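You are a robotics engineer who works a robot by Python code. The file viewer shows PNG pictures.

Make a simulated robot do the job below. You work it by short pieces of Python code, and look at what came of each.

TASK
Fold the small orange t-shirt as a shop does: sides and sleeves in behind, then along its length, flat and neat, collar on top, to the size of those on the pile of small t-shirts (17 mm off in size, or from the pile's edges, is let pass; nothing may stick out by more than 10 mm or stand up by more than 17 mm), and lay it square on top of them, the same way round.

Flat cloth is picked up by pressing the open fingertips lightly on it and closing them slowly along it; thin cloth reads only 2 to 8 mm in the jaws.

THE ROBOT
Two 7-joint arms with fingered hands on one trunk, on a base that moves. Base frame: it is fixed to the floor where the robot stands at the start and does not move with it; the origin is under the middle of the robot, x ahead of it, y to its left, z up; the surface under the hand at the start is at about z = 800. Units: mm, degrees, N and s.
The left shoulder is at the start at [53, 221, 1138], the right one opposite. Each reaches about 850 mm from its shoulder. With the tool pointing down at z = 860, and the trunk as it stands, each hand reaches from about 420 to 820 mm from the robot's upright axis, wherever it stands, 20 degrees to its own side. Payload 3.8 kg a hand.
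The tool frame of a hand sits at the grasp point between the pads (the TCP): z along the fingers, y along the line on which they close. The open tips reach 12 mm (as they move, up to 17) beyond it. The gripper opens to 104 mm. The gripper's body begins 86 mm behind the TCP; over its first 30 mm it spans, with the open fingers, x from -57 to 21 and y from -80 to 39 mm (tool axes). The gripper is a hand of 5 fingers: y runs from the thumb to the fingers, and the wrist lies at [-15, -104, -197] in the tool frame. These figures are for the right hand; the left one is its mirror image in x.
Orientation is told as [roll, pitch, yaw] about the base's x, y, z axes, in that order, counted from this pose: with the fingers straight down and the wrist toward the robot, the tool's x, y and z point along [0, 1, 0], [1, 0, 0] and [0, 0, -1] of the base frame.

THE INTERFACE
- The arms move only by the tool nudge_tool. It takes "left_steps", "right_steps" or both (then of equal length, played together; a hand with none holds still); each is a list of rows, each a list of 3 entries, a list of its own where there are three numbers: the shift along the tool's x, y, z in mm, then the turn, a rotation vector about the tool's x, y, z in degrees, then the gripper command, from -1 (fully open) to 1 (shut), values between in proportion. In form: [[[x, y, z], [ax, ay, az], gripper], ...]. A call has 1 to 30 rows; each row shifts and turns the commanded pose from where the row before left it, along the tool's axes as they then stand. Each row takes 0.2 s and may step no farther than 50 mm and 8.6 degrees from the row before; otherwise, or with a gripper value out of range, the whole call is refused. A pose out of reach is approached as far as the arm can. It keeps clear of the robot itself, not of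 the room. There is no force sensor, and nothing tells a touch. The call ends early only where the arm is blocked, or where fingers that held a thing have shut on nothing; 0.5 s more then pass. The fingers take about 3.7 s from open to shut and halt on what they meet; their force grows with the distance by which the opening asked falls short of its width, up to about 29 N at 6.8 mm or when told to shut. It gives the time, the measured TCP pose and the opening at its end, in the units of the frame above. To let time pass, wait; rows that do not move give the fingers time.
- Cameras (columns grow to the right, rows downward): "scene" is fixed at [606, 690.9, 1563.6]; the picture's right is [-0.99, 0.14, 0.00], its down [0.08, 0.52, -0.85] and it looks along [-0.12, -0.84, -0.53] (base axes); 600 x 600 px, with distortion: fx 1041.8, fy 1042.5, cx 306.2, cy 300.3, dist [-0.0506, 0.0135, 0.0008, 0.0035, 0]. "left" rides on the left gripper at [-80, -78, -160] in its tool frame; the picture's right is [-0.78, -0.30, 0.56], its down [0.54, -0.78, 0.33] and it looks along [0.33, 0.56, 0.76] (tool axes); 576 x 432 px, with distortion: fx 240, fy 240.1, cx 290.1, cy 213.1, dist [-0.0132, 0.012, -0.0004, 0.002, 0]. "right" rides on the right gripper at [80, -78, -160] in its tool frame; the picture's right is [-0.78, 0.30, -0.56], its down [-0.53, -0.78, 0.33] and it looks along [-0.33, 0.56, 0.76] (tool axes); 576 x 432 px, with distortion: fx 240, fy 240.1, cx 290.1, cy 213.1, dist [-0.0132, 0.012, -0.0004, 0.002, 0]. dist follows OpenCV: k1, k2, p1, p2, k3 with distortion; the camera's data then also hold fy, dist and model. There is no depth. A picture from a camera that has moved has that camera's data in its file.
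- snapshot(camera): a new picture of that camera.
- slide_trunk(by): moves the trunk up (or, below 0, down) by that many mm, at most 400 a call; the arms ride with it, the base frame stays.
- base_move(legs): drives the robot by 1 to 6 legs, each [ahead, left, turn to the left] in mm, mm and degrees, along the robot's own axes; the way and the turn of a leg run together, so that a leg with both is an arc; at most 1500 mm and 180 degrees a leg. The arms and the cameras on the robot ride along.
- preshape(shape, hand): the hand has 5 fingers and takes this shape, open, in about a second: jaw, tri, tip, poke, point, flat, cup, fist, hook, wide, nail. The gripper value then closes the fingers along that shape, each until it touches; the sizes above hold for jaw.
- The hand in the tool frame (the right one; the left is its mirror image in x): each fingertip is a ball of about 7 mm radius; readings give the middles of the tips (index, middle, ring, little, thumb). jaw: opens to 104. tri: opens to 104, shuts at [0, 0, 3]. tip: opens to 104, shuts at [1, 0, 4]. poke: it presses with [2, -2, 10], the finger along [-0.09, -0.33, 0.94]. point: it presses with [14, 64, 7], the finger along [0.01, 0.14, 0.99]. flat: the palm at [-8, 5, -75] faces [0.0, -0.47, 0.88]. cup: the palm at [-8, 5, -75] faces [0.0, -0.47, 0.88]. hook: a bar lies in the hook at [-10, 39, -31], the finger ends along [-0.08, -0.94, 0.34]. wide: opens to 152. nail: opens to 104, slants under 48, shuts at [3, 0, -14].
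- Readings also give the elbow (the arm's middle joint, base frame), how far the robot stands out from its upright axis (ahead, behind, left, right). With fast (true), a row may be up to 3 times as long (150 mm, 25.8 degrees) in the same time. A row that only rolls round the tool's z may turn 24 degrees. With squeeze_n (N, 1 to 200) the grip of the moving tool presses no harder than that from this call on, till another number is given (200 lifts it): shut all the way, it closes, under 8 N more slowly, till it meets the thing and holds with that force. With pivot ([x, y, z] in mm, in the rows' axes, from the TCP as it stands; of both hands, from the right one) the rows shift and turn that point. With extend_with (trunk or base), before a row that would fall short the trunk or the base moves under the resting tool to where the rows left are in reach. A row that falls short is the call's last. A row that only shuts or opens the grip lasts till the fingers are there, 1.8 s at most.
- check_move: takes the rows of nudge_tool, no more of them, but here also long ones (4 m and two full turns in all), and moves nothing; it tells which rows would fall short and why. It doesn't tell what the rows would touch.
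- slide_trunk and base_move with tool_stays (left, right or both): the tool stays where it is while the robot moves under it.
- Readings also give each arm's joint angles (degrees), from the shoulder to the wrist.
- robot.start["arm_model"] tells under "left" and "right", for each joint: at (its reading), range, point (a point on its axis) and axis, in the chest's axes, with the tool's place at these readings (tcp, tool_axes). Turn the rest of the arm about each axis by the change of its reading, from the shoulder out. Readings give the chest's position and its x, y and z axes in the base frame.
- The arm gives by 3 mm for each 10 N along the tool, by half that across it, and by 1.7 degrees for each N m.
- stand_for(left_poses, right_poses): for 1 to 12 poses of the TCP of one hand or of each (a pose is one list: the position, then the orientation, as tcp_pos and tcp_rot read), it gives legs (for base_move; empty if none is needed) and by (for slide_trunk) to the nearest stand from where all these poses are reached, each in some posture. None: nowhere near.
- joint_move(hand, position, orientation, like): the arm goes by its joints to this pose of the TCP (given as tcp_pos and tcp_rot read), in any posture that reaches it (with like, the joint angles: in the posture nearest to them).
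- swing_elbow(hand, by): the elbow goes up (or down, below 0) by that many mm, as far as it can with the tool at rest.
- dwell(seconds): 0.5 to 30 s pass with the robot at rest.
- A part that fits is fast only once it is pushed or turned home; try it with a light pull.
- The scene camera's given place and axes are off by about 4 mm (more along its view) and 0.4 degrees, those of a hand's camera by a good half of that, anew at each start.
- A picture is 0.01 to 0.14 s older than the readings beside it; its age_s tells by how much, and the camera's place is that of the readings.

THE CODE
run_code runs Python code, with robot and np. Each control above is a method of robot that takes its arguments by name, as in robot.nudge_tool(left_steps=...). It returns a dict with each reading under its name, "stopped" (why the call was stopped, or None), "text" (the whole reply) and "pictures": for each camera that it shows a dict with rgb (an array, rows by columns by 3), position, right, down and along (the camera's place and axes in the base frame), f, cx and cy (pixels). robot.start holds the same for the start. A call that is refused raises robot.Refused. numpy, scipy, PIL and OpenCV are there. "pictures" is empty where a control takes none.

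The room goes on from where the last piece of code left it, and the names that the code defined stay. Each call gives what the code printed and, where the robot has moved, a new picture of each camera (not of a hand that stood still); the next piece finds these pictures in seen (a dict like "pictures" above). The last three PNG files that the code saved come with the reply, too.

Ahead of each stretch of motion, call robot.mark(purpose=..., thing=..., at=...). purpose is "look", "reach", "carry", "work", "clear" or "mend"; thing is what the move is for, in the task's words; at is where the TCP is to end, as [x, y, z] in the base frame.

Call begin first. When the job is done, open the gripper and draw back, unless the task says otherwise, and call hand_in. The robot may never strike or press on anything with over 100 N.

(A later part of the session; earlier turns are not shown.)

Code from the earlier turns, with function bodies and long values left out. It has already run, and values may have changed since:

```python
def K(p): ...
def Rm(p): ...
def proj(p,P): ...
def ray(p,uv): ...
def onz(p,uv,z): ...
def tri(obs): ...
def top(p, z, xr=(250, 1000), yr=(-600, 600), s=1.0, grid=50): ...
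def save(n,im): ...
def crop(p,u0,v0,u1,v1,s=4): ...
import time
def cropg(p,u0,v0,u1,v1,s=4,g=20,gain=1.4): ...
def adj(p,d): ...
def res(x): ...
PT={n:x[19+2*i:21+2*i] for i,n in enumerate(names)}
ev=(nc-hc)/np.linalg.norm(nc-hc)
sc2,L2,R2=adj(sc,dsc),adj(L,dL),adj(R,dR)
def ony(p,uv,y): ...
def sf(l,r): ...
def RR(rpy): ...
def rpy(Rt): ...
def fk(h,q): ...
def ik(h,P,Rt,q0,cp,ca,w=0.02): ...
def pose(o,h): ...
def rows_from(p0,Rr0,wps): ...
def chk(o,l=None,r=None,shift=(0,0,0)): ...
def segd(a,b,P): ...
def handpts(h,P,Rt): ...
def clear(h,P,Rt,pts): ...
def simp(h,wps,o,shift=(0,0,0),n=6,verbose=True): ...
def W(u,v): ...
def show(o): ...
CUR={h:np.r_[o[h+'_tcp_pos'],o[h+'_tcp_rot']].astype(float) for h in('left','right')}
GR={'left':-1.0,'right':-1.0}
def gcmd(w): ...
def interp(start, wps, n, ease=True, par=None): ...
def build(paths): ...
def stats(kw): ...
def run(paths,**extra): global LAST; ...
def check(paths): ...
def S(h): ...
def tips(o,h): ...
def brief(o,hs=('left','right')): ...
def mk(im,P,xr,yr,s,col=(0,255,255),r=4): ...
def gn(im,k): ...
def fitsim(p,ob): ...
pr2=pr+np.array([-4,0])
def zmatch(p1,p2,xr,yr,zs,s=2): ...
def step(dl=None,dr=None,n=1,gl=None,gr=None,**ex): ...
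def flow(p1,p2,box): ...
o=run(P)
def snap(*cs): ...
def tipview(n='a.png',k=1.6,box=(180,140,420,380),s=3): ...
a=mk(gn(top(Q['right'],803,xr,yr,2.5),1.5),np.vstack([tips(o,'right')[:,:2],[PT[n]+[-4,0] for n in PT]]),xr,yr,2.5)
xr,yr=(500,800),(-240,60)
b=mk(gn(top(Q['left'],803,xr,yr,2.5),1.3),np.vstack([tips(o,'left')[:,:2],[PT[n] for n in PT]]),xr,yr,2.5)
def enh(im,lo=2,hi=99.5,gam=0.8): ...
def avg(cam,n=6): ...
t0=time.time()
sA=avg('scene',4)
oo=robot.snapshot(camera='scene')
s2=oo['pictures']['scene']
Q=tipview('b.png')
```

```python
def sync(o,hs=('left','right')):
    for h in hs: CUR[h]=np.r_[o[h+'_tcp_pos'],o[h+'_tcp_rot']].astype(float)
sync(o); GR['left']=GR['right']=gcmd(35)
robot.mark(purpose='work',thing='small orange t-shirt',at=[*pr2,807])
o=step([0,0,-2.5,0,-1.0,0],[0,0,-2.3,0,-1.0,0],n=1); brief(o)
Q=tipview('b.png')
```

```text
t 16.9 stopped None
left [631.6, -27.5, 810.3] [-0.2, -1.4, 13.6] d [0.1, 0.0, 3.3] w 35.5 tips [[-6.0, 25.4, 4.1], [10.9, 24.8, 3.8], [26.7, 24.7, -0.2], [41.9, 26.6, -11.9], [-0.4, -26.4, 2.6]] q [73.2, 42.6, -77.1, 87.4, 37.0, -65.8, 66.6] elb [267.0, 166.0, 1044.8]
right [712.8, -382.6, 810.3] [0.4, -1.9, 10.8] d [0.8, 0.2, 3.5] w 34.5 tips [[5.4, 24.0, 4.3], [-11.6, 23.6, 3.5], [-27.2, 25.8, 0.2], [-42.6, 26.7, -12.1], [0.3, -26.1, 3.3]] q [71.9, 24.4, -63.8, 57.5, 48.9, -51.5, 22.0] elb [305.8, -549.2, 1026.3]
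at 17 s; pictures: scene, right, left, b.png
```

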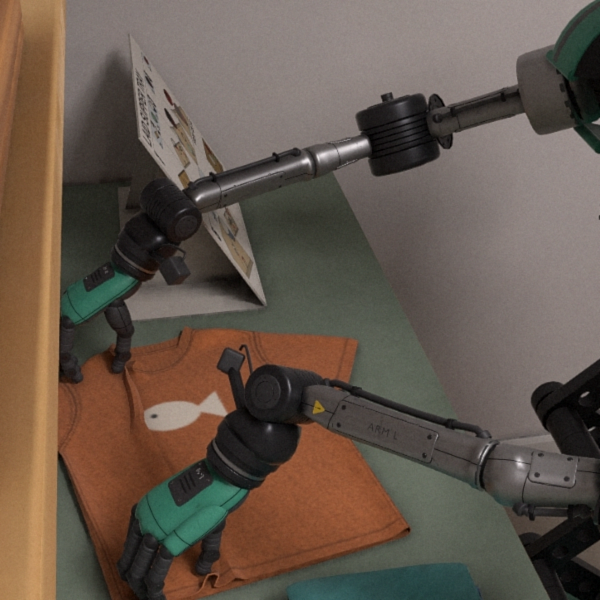

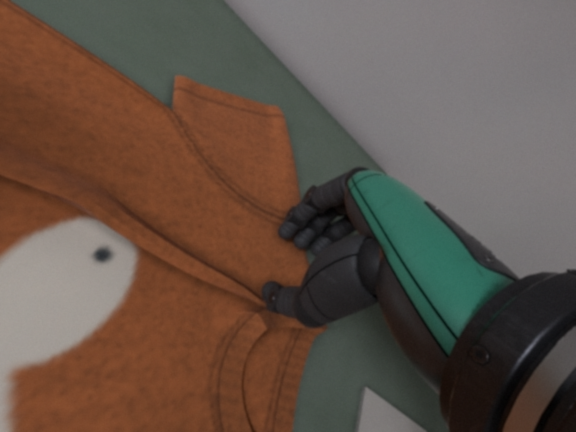

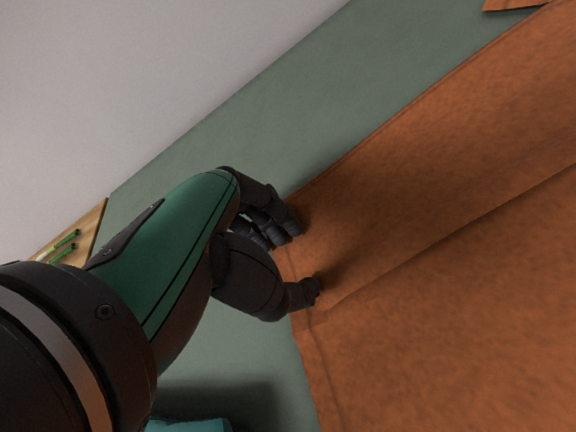

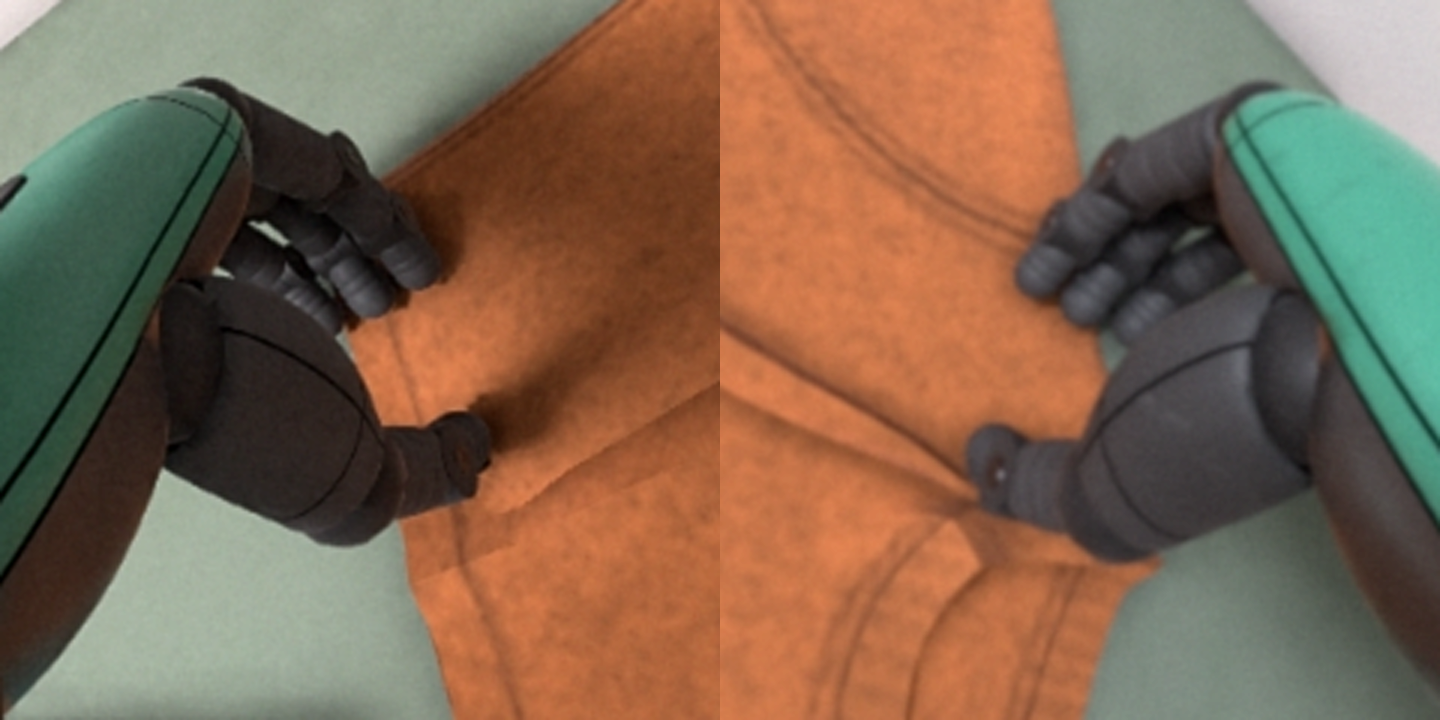

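```python
def tz(o):
    for h in('left','right'): print(h,'tip centres z',np.round(tips(o,h)[:,2],1))
tz(o)
o=step([0,0,0,0,4.2,0],[0,0,0,0,4.2,0],n=2); brief(o); tz(o)
Q=tipview('b.png')
```

```text
left tip centres z [806.8 807.1 811.  822.7 807.1]
right tip centres z [806.8 807.5 810.8 823.  806.1]
t 18.1 stopped None
left [632.7, -26.9, 808.9] [-0.2, 2.5, 13.6] d [1.2, 0.6, 1.9] w 30.9 tips [[-6.0, 19.3, 2.6], [11.6, 23.3, 2.7], [27.3, 20.1, 0.7], [42.2, 22.2, -11.7], [-1.2, -13.3, -0.4]] q [74.0, 41.2, -76.3, 84.0, 41.9, -66.8, 62.6] elb [273.0, 160.0, 1046.0]
right [713.0, -382.6, 809.6] [0.3, 2.1, 10.7] d [1.0, 0.2, 2.8] w 35.6 tips [[5.4, 24.0, 4.3], [-11.6, 23.6, 3.5], [-27.2, 25.8, 0.2], [-42.6, 26.7, -12.1], [0.4, -25.2, 2.4]] q [74.0, 21.3, -63.6, 51.8, 51.9, -54.8, 18.2] elb [314.0, -534.3, 1034.0]
left tip centres z [805.5 805.1 807.2 819.5 809.9]
right tip centres z [804.5 805.2 808.3 820.5 808.1]
at 18 s; pictures: scene, right, left, b.png
```

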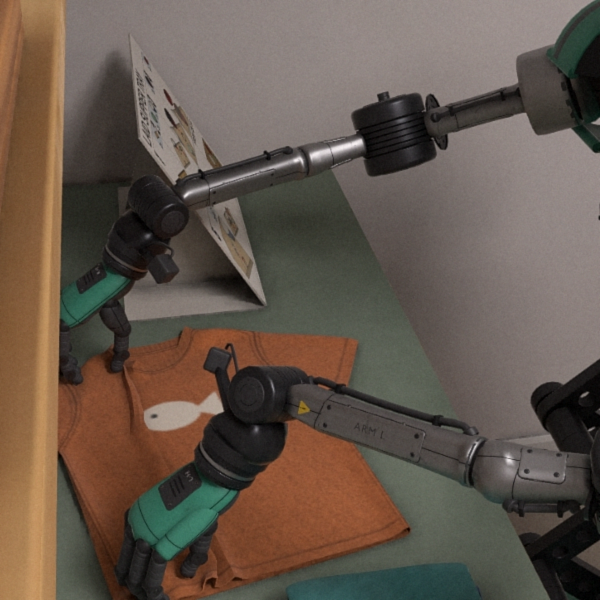

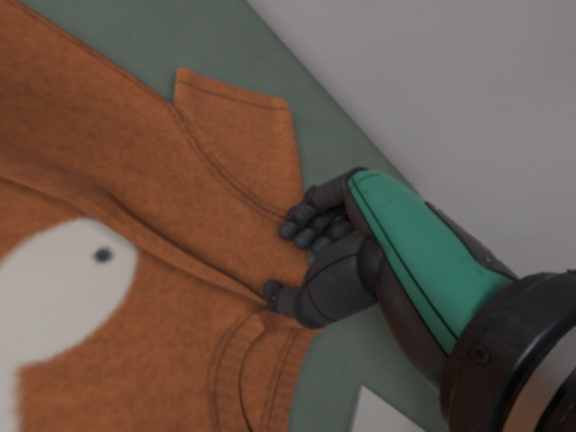

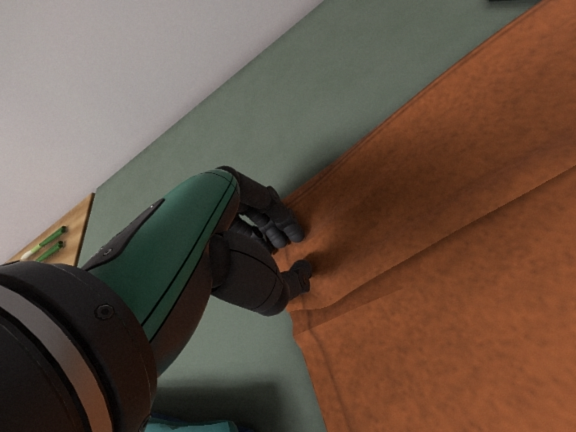

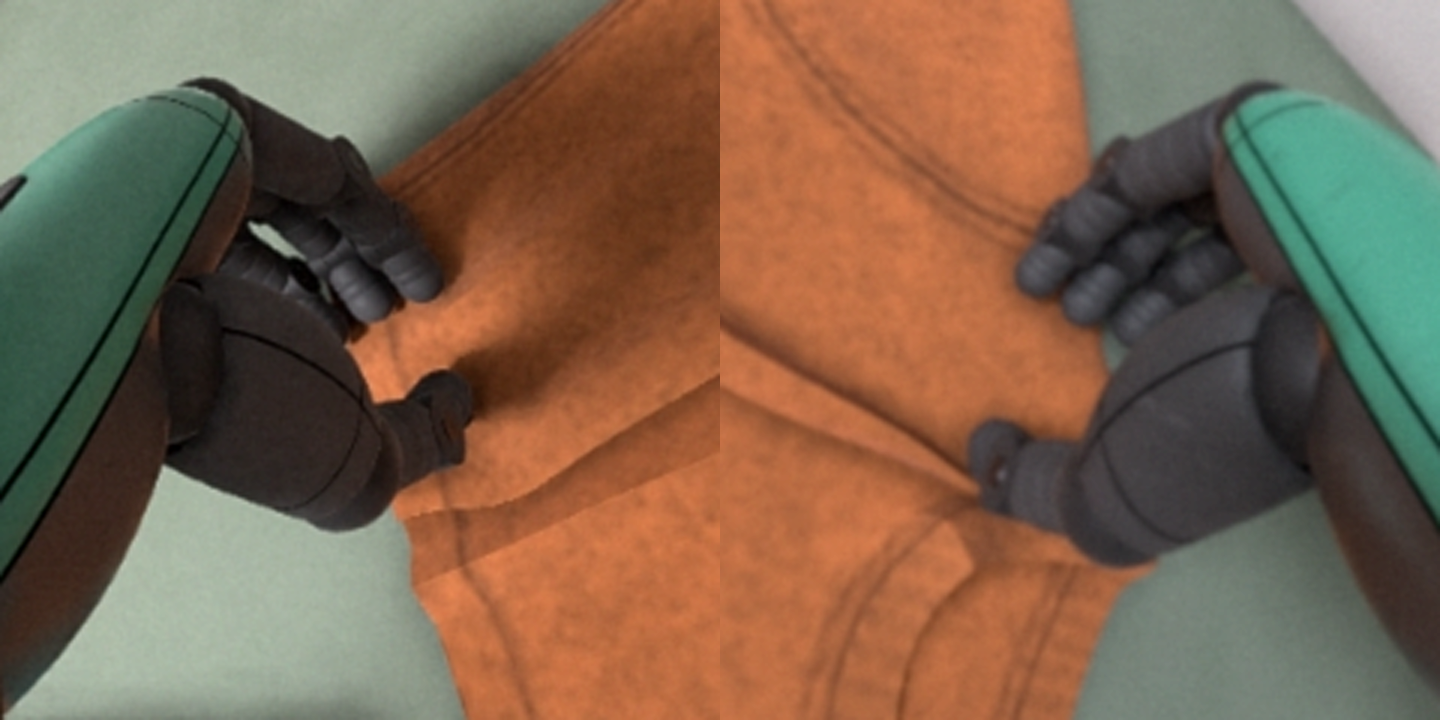

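```python
robot.mark(purpose='mend',thing='small orange t-shirt',at=[*pr2,807])
g=gcmd(54)
o=step([0,0,0.8,0,0,0],[0,0,0.8,0,0,0],n=4,gl=g,gr=g,squeeze_n=5); brief(o); tz(o)
o=step([0,0,-0.6,0,-2.0,0],[0,0,-0.6,0,-1.5,0],n=1); brief(o); tz(o)
Q=tipview('b.png')
save('a.png',enh(crop(snap('scene')['scene'],40,300,440,600,3.5)))
```

```text
t 20.4 stopped None
left [630.8, -27.9, 810.1] [-0.2, 2.4, 13.6] d [-0.7, -0.4, 2.3] w 56.4 tips [[-5.8, 38.9, 4.0], [11.5, 36.5, 3.5], [26.1, 35.2, -0.1], [42.5, 36.2, -12.5], [-0.6, -34.5, 2.6]] q [74.0, 41.3, -76.3, 84.5, 41.8, -67.1, 62.9] elb [272.8, 161.0, 1045.9]
right [711.7, -383.5, 810.2] [0.2, 2.2, 10.6] d [-0.3, -0.7, 2.6] w 57.4 tips [[5.1, 38.0, 4.2], [-11.0, 35.8, 3.7], [-27.2, 31.2, -0.8], [-42.3, 34.7, -12.3], [0.2, -35.6, 3.3]] q [73.9, 21.5, -63.6, 52.0, 51.8, -55.0, 18.4] elb [313.8, -535.1, 1034.0]
left tip centres z [804.5 805.  808.6 820.9 808.9]
right tip centres z [804.6 805.1 809.7 821.  808.3]
t 21.2 stopped None
left [632.4, -27.4, 809.3] [-0.2, 0.5, 13.7] d [0.9, 0.1, 2.1] w 49.3 tips [[-6.1, 34.5, 3.6], [11.1, 33.5, 2.8], [26.8, 29.2, -0.4], [43.2, 30.5, -12.4], [-0.6, -26.1, 1.9]] q [73.5, 41.9, -76.5, 85.9, 39.3, -66.4, 64.7] elb [270.0, 164.1, 1044.9]
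right [713.2, -382.7, 809.1] [0.4, 0.7, 10.7] d [1.2, 0.1, 2.1] w 45.9 tips [[5.6, 33.2, 3.4], [-11.6, 29.9, 3.6], [-26.8, 25.4, -0.3], [-43.0, 27.5, -12.1], [0.3, -27.4, 3.2]] q [73.0, 22.6, -63.5, 54.2, 50.7, -53.6, 19.7] elb [311.0, -540.2, 1030.1]
left tip centres z [805.4 806.2 809.4 821.3 807.6]
right tip centres z [805.3 805.1 808.9 820.6 806.2]
at 22 s; pictures: scene, right, left, b.png, a.png
```

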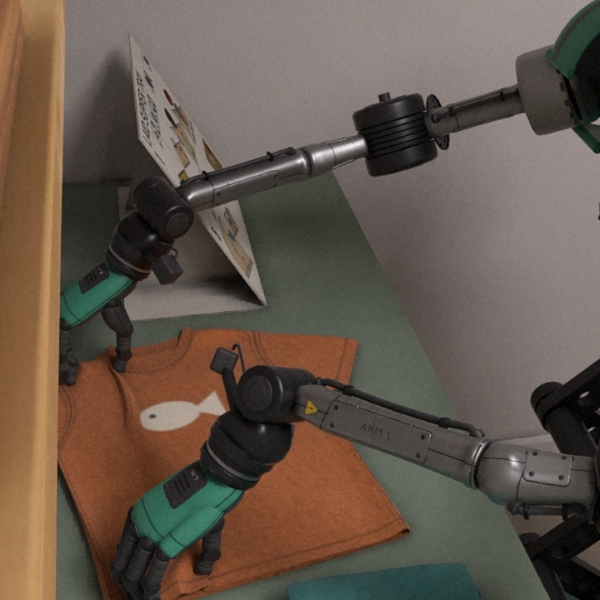

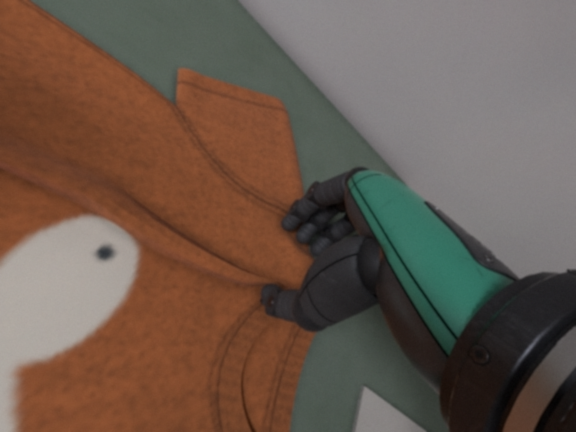

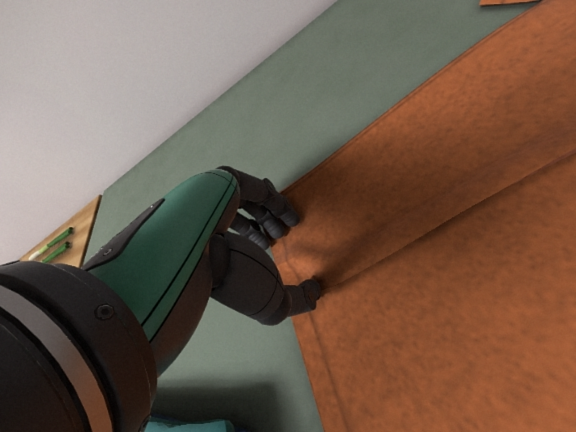

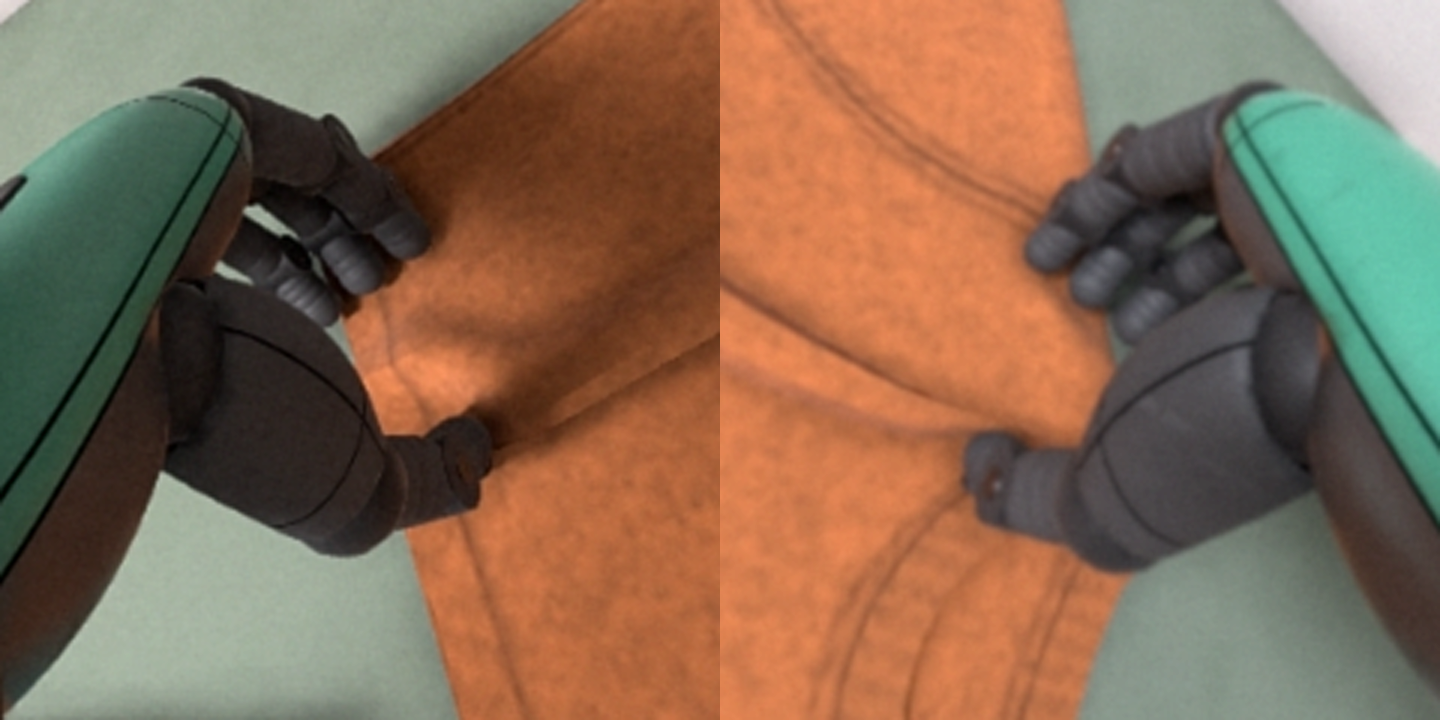

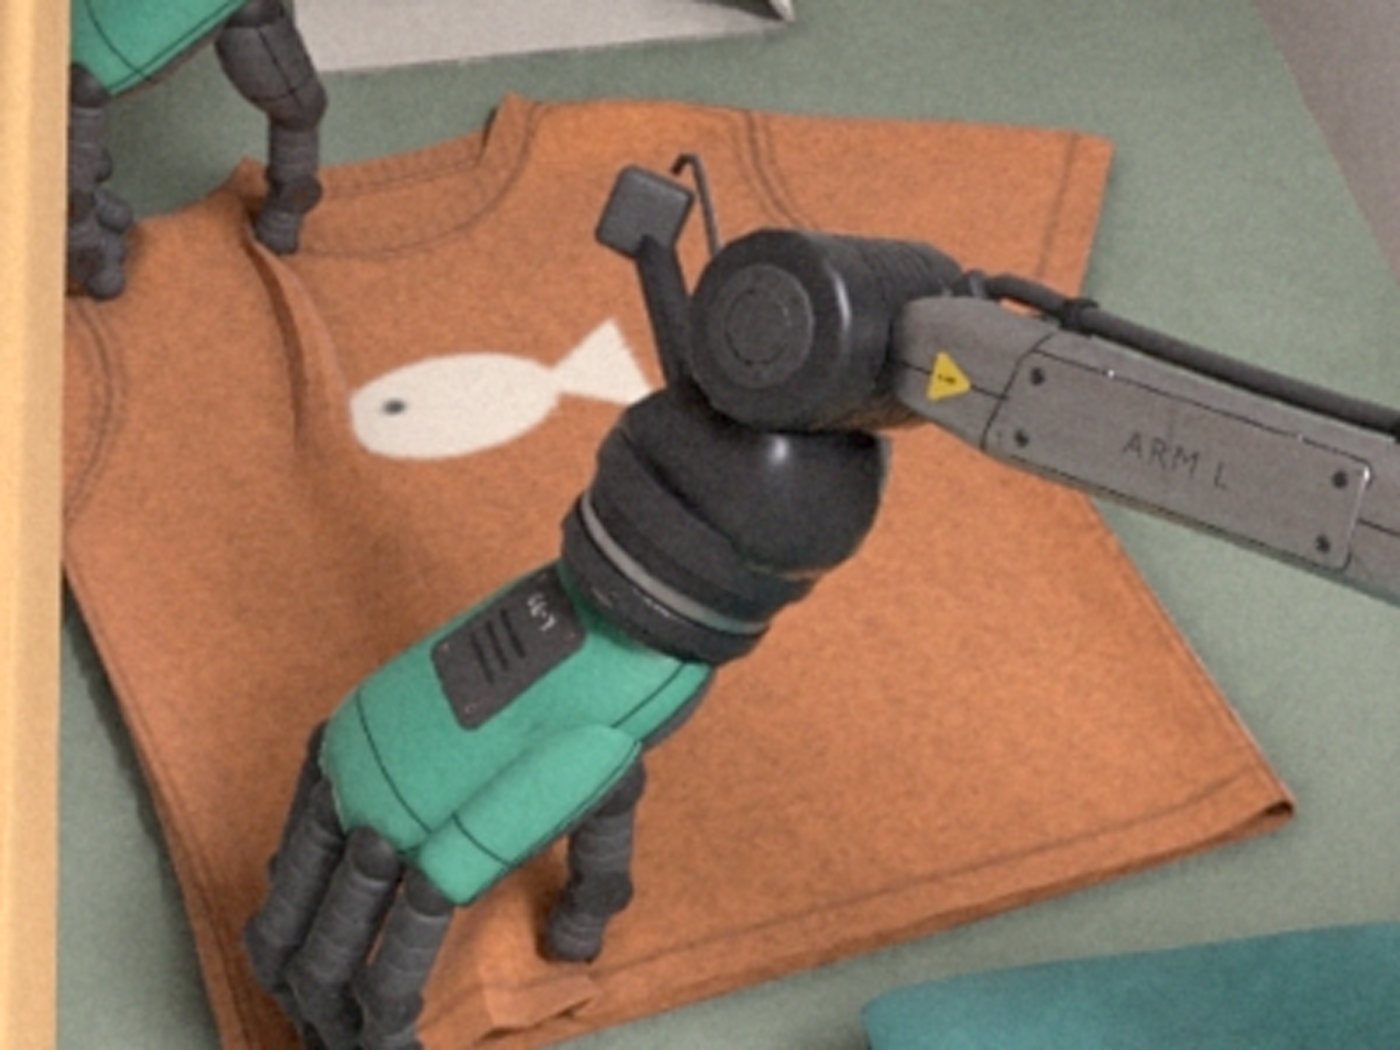

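```python
robot.mark(purpose='work',thing='small orange t-shirt',at=[*pr2,807])
GR['left']=GR['right']=1.0
o=step([0,0,0],[0,0,0],n=6,squeeze_n=7); brief(o); tz(o)
Q=tipview('b.png')
save('a.png',enh(crop(snap('scene')['scene'],40,300,440,600,3.5)))
```

```text
t 23.3 stopped None
left [632.4, -27.4, 808.5] [-0.1, 0.5, 13.7] d [0.9, 0.1, 1.3] w 28.7 tips [[-6.6, 21.1, 3.1], [11.1, 22.1, 2.8], [26.7, 19.1, 0.4], [42.4, 21.1, -11.8], [-0.7, -11.6, 1.1]] q [73.5, 41.8, -76.5, 85.8, 39.2, -66.4, 64.7] elb [270.0, 163.0, 1044.9]
right [712.7, -382.7, 808.0] [0.4, 0.8, 10.7] d [0.7, 0.1, 1.0] w 24.1 tips [[6.8, 17.7, 3.0], [-10.5, 16.8, 3.1], [-26.8, 14.8, -0.3], [-43.1, 17.1, -12.2], [1.7, -10.5, 1.0]] q [73.0, 22.6, -63.6, 54.1, 50.8, -53.7, 19.7] elb [311.0, -540.2, 1030.1]
left tip centres z [805.2 805.5 807.9 820.  807.5]
right tip centres z [804.8 804.6 807.9 819.7 807.2]
at 24 s; pictures: scene, right, left, b.png, a.png
```

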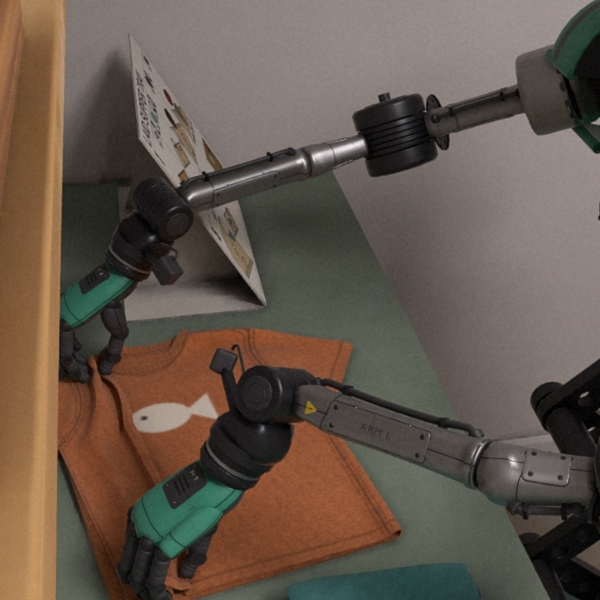

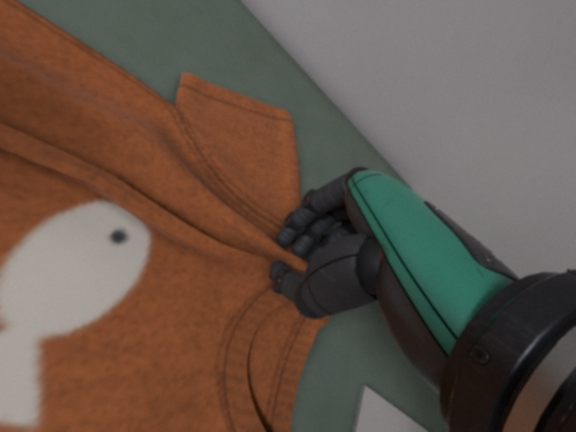

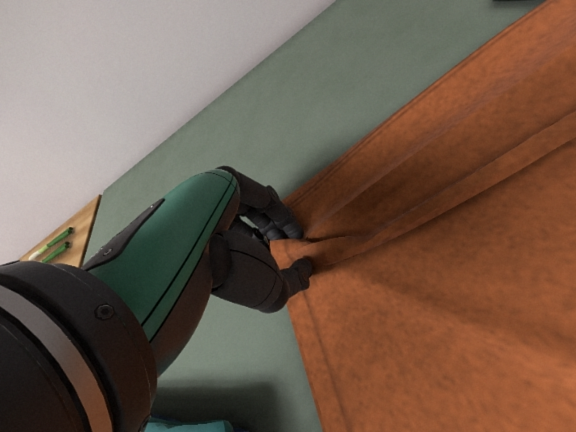

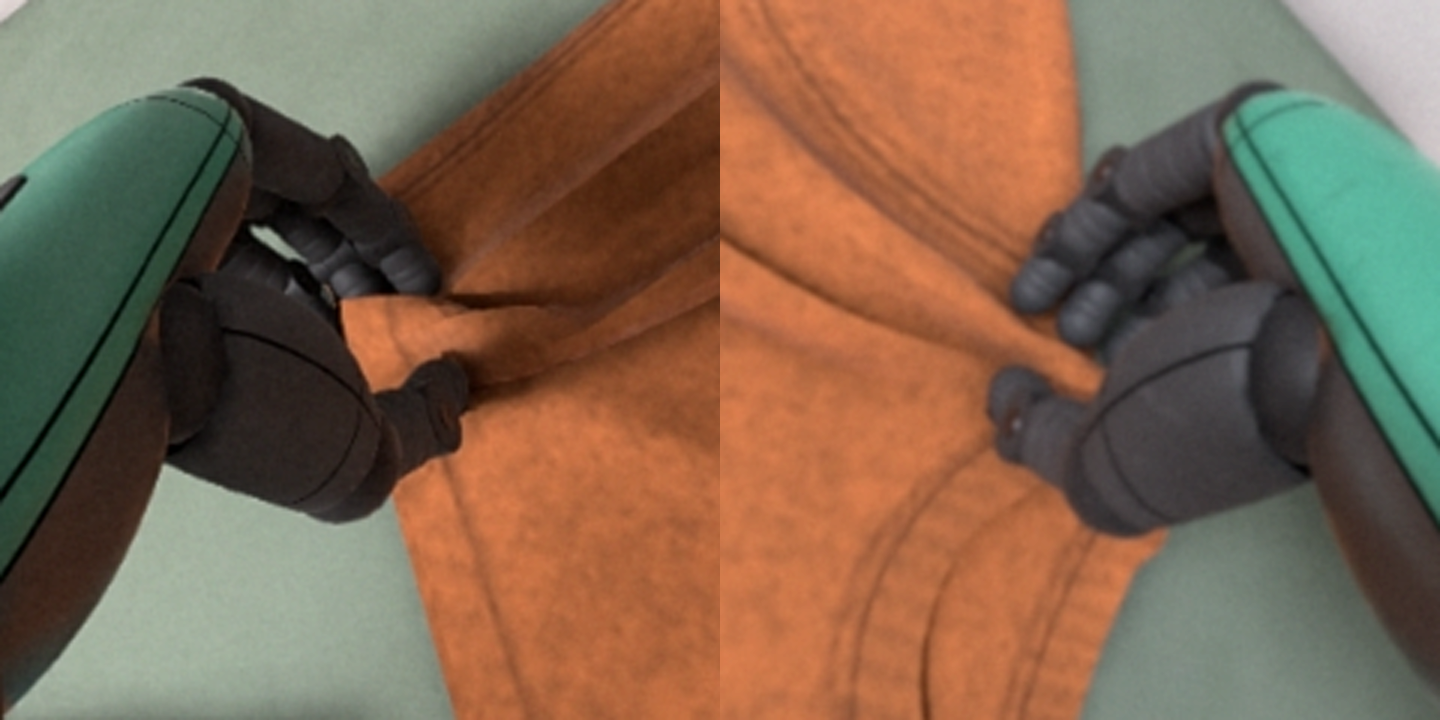

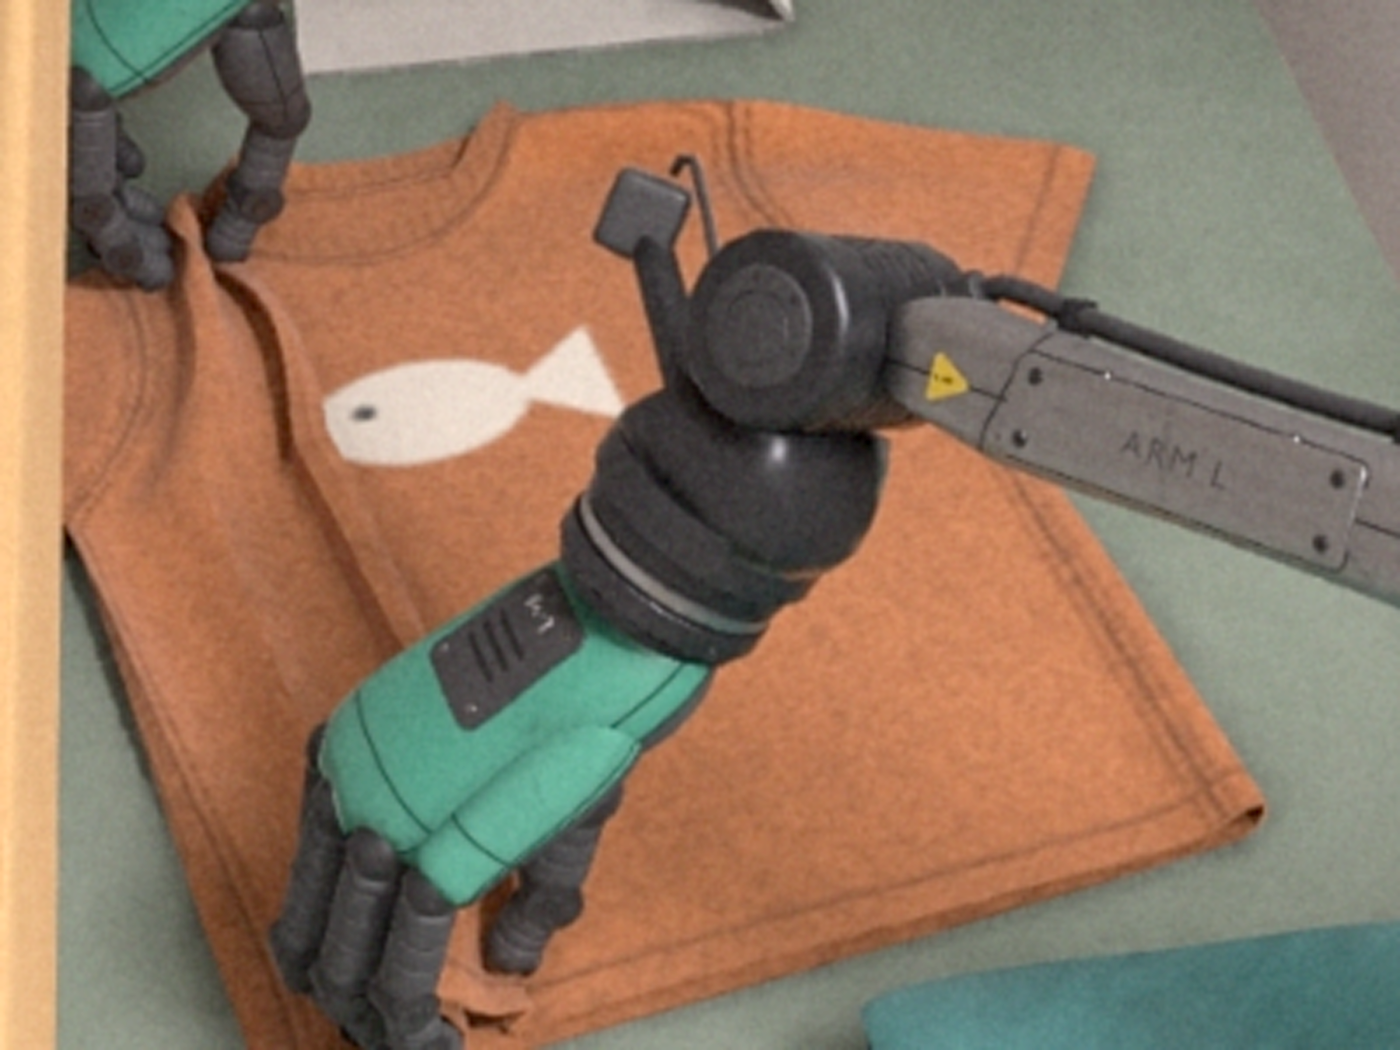

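```python
robot.mark(purpose='work',thing='small orange t-shirt',at=[*pr2,807])
o=step(None,[0,0,0],n=4,squeeze_n=15); brief(o); tz(o)
robot.mark(purpose='mend',thing='small orange t-shirt',at=[*(CUR['left'][:2]+24*ev),808])
o=step([*(24*ev),0.5],None,n=4); brief(o); tz(o)
Q=tipview('b.png')
save('a.png',enh(crop(snap('scene')['scene'],40,300,440,600,3.5)))
```

```text
t 24.9 stopped None
left [632.5, -27.4, 808.6] [-0.2, 0.6, 13.7] d [1.0, 0.1, 1.4] w 18.3 tips [[-5.1, 16.8, 3.0], [12.0, 15.7, 3.9], [26.5, 13.6, 0.9], [43.6, 15.9, -11.9], [-1.5, -7.3, 1.2]] q [73.5, 41.8, -76.5, 85.8, 39.3, -66.4, 64.7] elb [270.0, 163.0, 1044.9]
right [712.4, -382.6, 807.8] [0.4, 0.9, 10.7] d [0.4, 0.2, 0.8] w 12.0 tips [[5.8, 11.2, 2.6], [-11.3, 11.2, 3.3], [-26.3, 8.9, -0.1], [-43.0, 11.0, -11.1], [0.2, -3.6, 0.8]] q [73.0, 22.5, -63.6, 54.0, 50.8, -53.8, 19.6] elb [311.0, -540.2, 1030.1]
left tip centres z [805.4 804.5 807.5 820.2 807.5]
right tip centres z [805.1 804.2 807.6 818.4 807.1]
t 26.2 stopped None
left [637.2, -49.2, 808.2] [-0.1, 0.8, 13.7] d [0.0, 1.6, 0.5] w 14.4 tips [[-6.1, 11.8, 2.8], [11.3, 12.4, 3.1], [27.2, 10.9, -0.3], [42.7, 13.1, -12.1], [-0.5, -6.4, -0.5]] q [73.8, 38.1, -76.5, 83.6, 38.5, -67.8, 65.4] elb [281.0, 146.9, 1041.9]
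right [712.3, -382.2, 808.2] [0.4, 0.9, 10.7] d [0.3, 0.6, 1.2] w 9.6 tips [[5.8, 11.2, 2.6], [-11.6, 9.7, 3.2], [-26.8, 6.7, 0.0], [-43.0, 8.4, -12.1], [0.2, -3.6, 0.8]] q [73.1, 22.5, -63.6, 54.1, 50.8, -53.8, 19.6] elb [311.0, -540.2, 1030.1]
left tip centres z [805.2 804.9 808.3 820.  808.8]
right tip centres z [805.5 804.8 807.9 819.9 807.5]
at 26 s; pictures: scene, right, left, b.png, a.png
```

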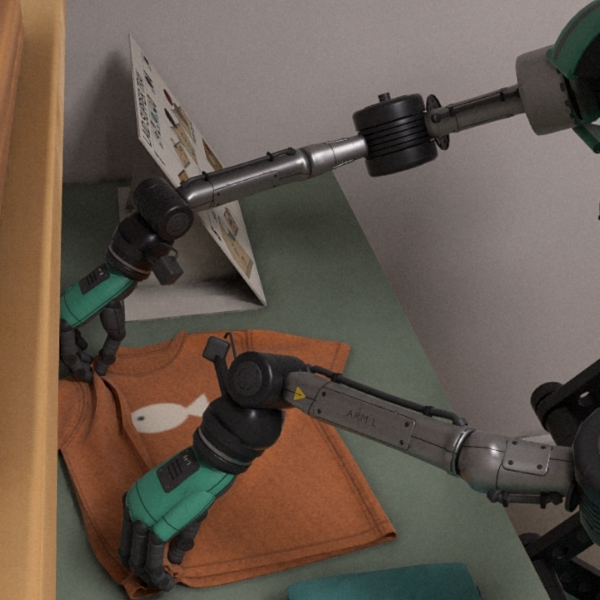

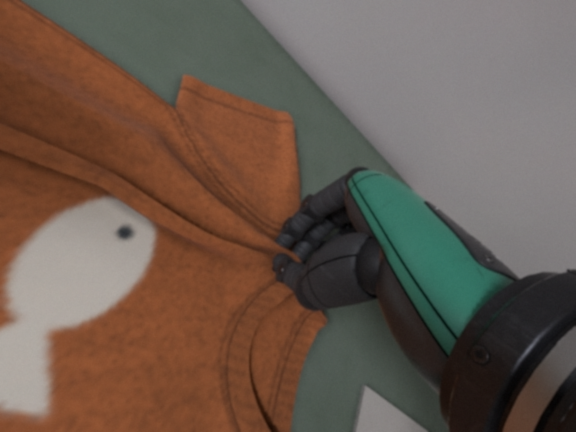

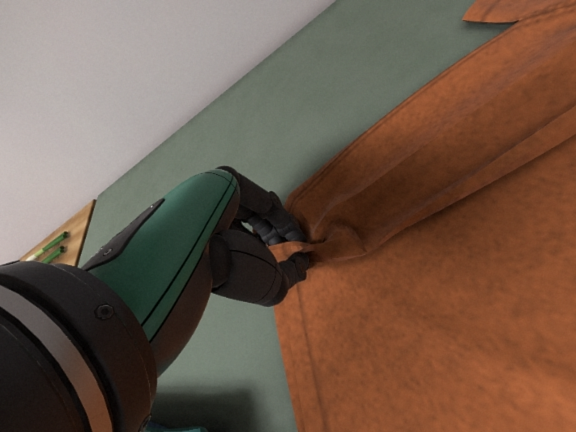

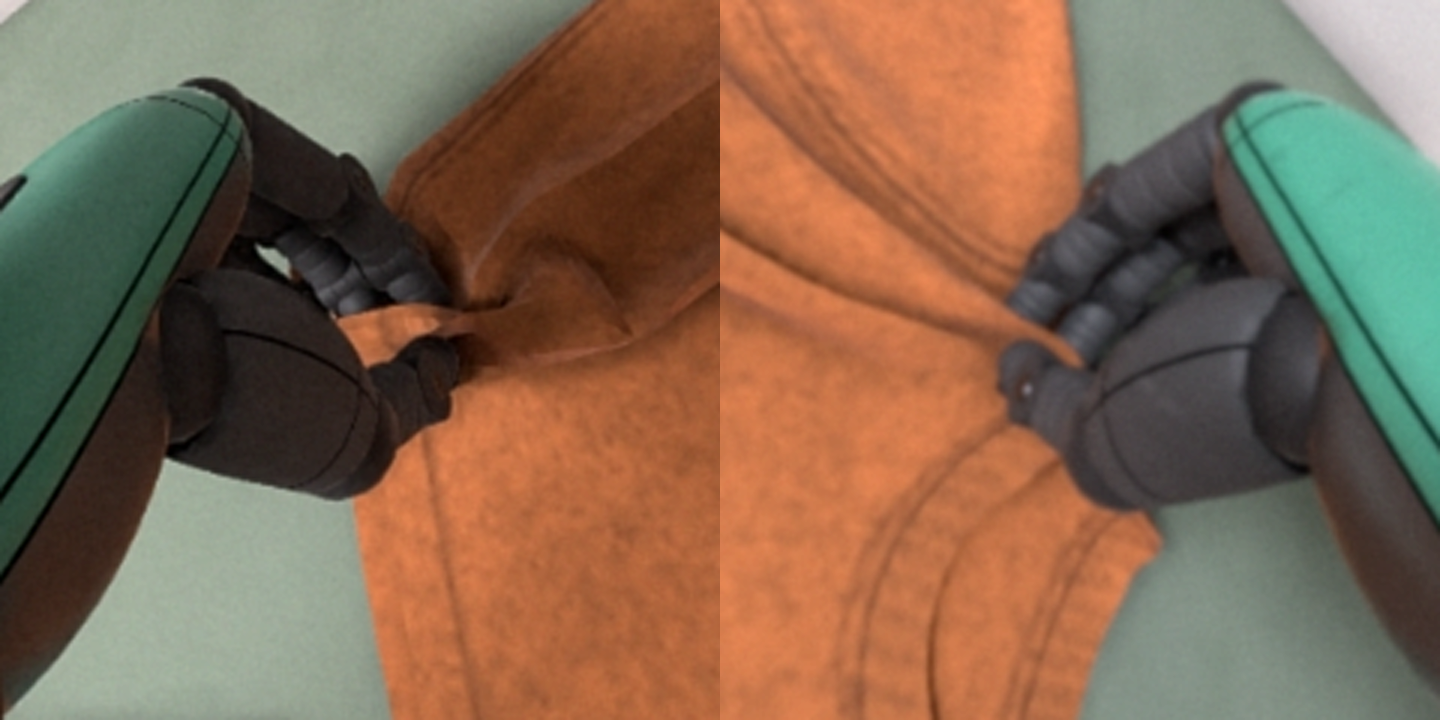

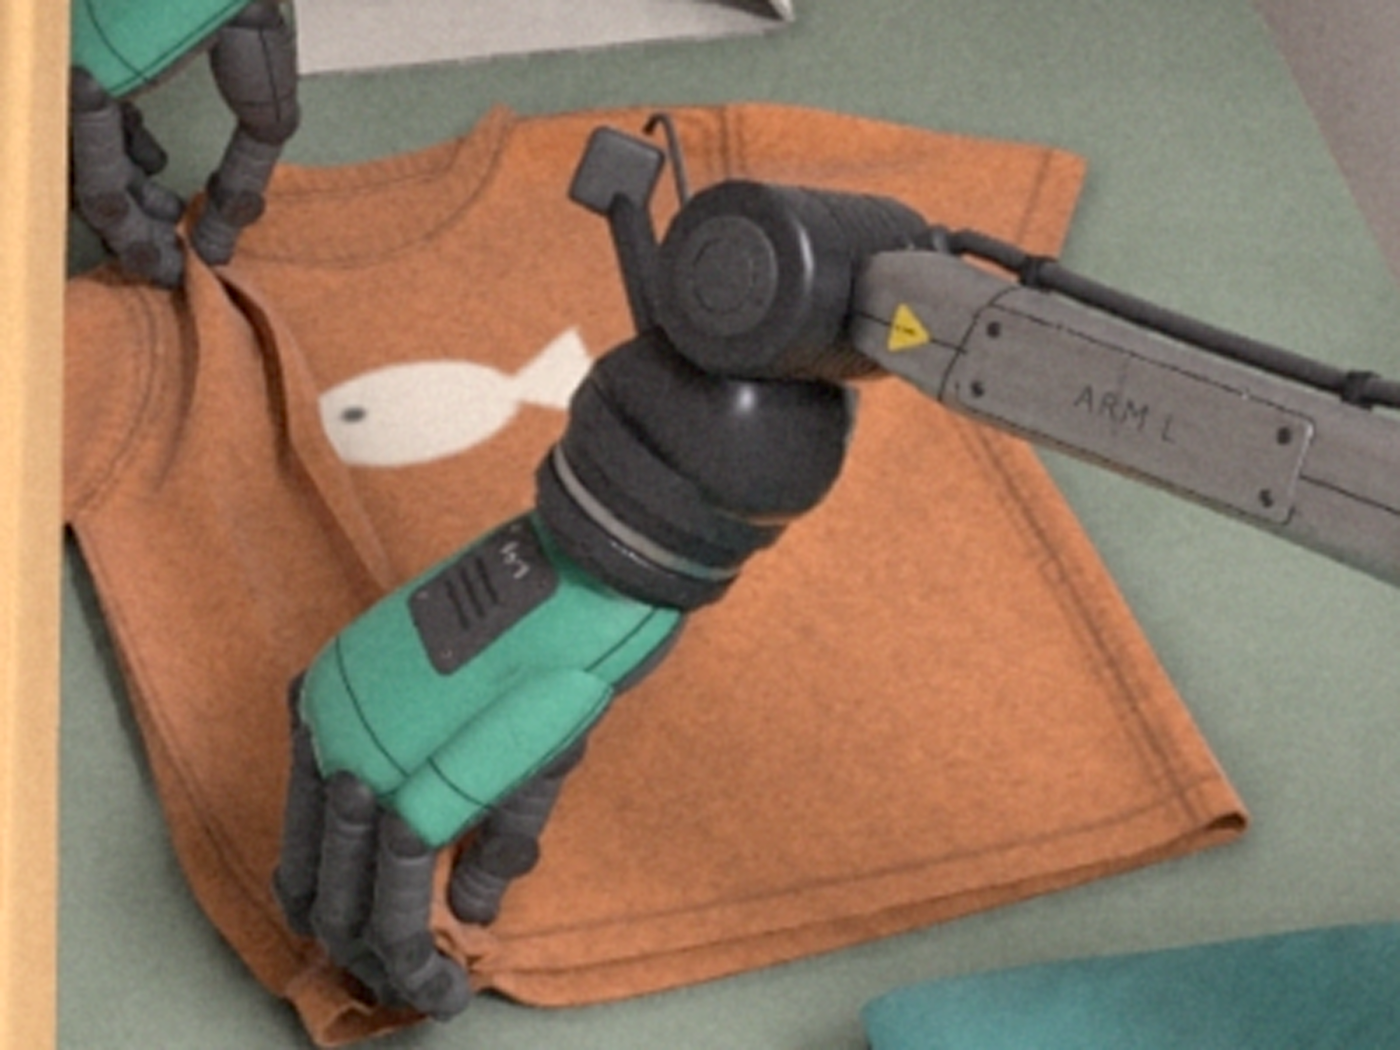

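```python
save('c.png',enh(crop(avg('scene',3),100,520,240,600,9)))
robot.mark(purpose='work',thing='small orange t-shirt',at=[*CUR['left'][:2],850])
o=step([0,0,0],None,n=3,squeeze_n=15); brief(o,['left'])
o=step([*(-12*ev),42],[0,0,42],n=5); brief(o)
Q=tipview('b.png')
save('a.png',enh(crop(snap('scene')['scene'],40,270,440,600,3.5)))
```

```text
t 27.3 stopped None
left [636.9, -50.2, 808.1] [-0.1, 0.7, 13.7] d [-0.3, 0.6, 0.4] w 10.6 tips [[-6.1, 11.8, 2.8], [11.0, 11.8, 2.5], [26.3, 9.0, -0.1], [42.6, 10.3, -12.0], [-0.7, -2.4, 0.6]] q [73.7, 38.1, -76.5, 83.7, 38.3, -67.8, 65.5] elb [280.0, 146.9, 1040.8]
t 28.8 stopped None
left [635.3, -38.9, 849.1] [-0.2, 0.8, 13.7] d [1.0, 0.3, -0.6] w 10.2 tips [[-6.1, 11.8, 2.8], [11.0, 11.8, 2.5], [26.7, 7.6, -0.2], [42.6, 10.3, -12.0], [-0.7, -2.4, 0.6]] q [77.4, 41.3, -75.5, 87.6, 42.3, -71.2, 63.7] elb [277.9, 160.9, 1059.1]
right [713.1, -382.5, 848.7] [0.4, 1.0, 10.6] d [1.1, 0.3, -0.3] w 6.6 tips [[5.5, 10.9, 3.8], [-11.0, 8.9, 4.5], [-27.3, 5.6, 0.4], [-43.0, 8.4, -12.1], [1.9, -3.8, 0.9]] q [75.7, 24.0, -62.1, 57.8, 51.4, -58.9, 20.2] elb [313.8, -547.1, 1043.0]
at 29 s; pictures: scene, right, left, c.png, b.png, a.png
```

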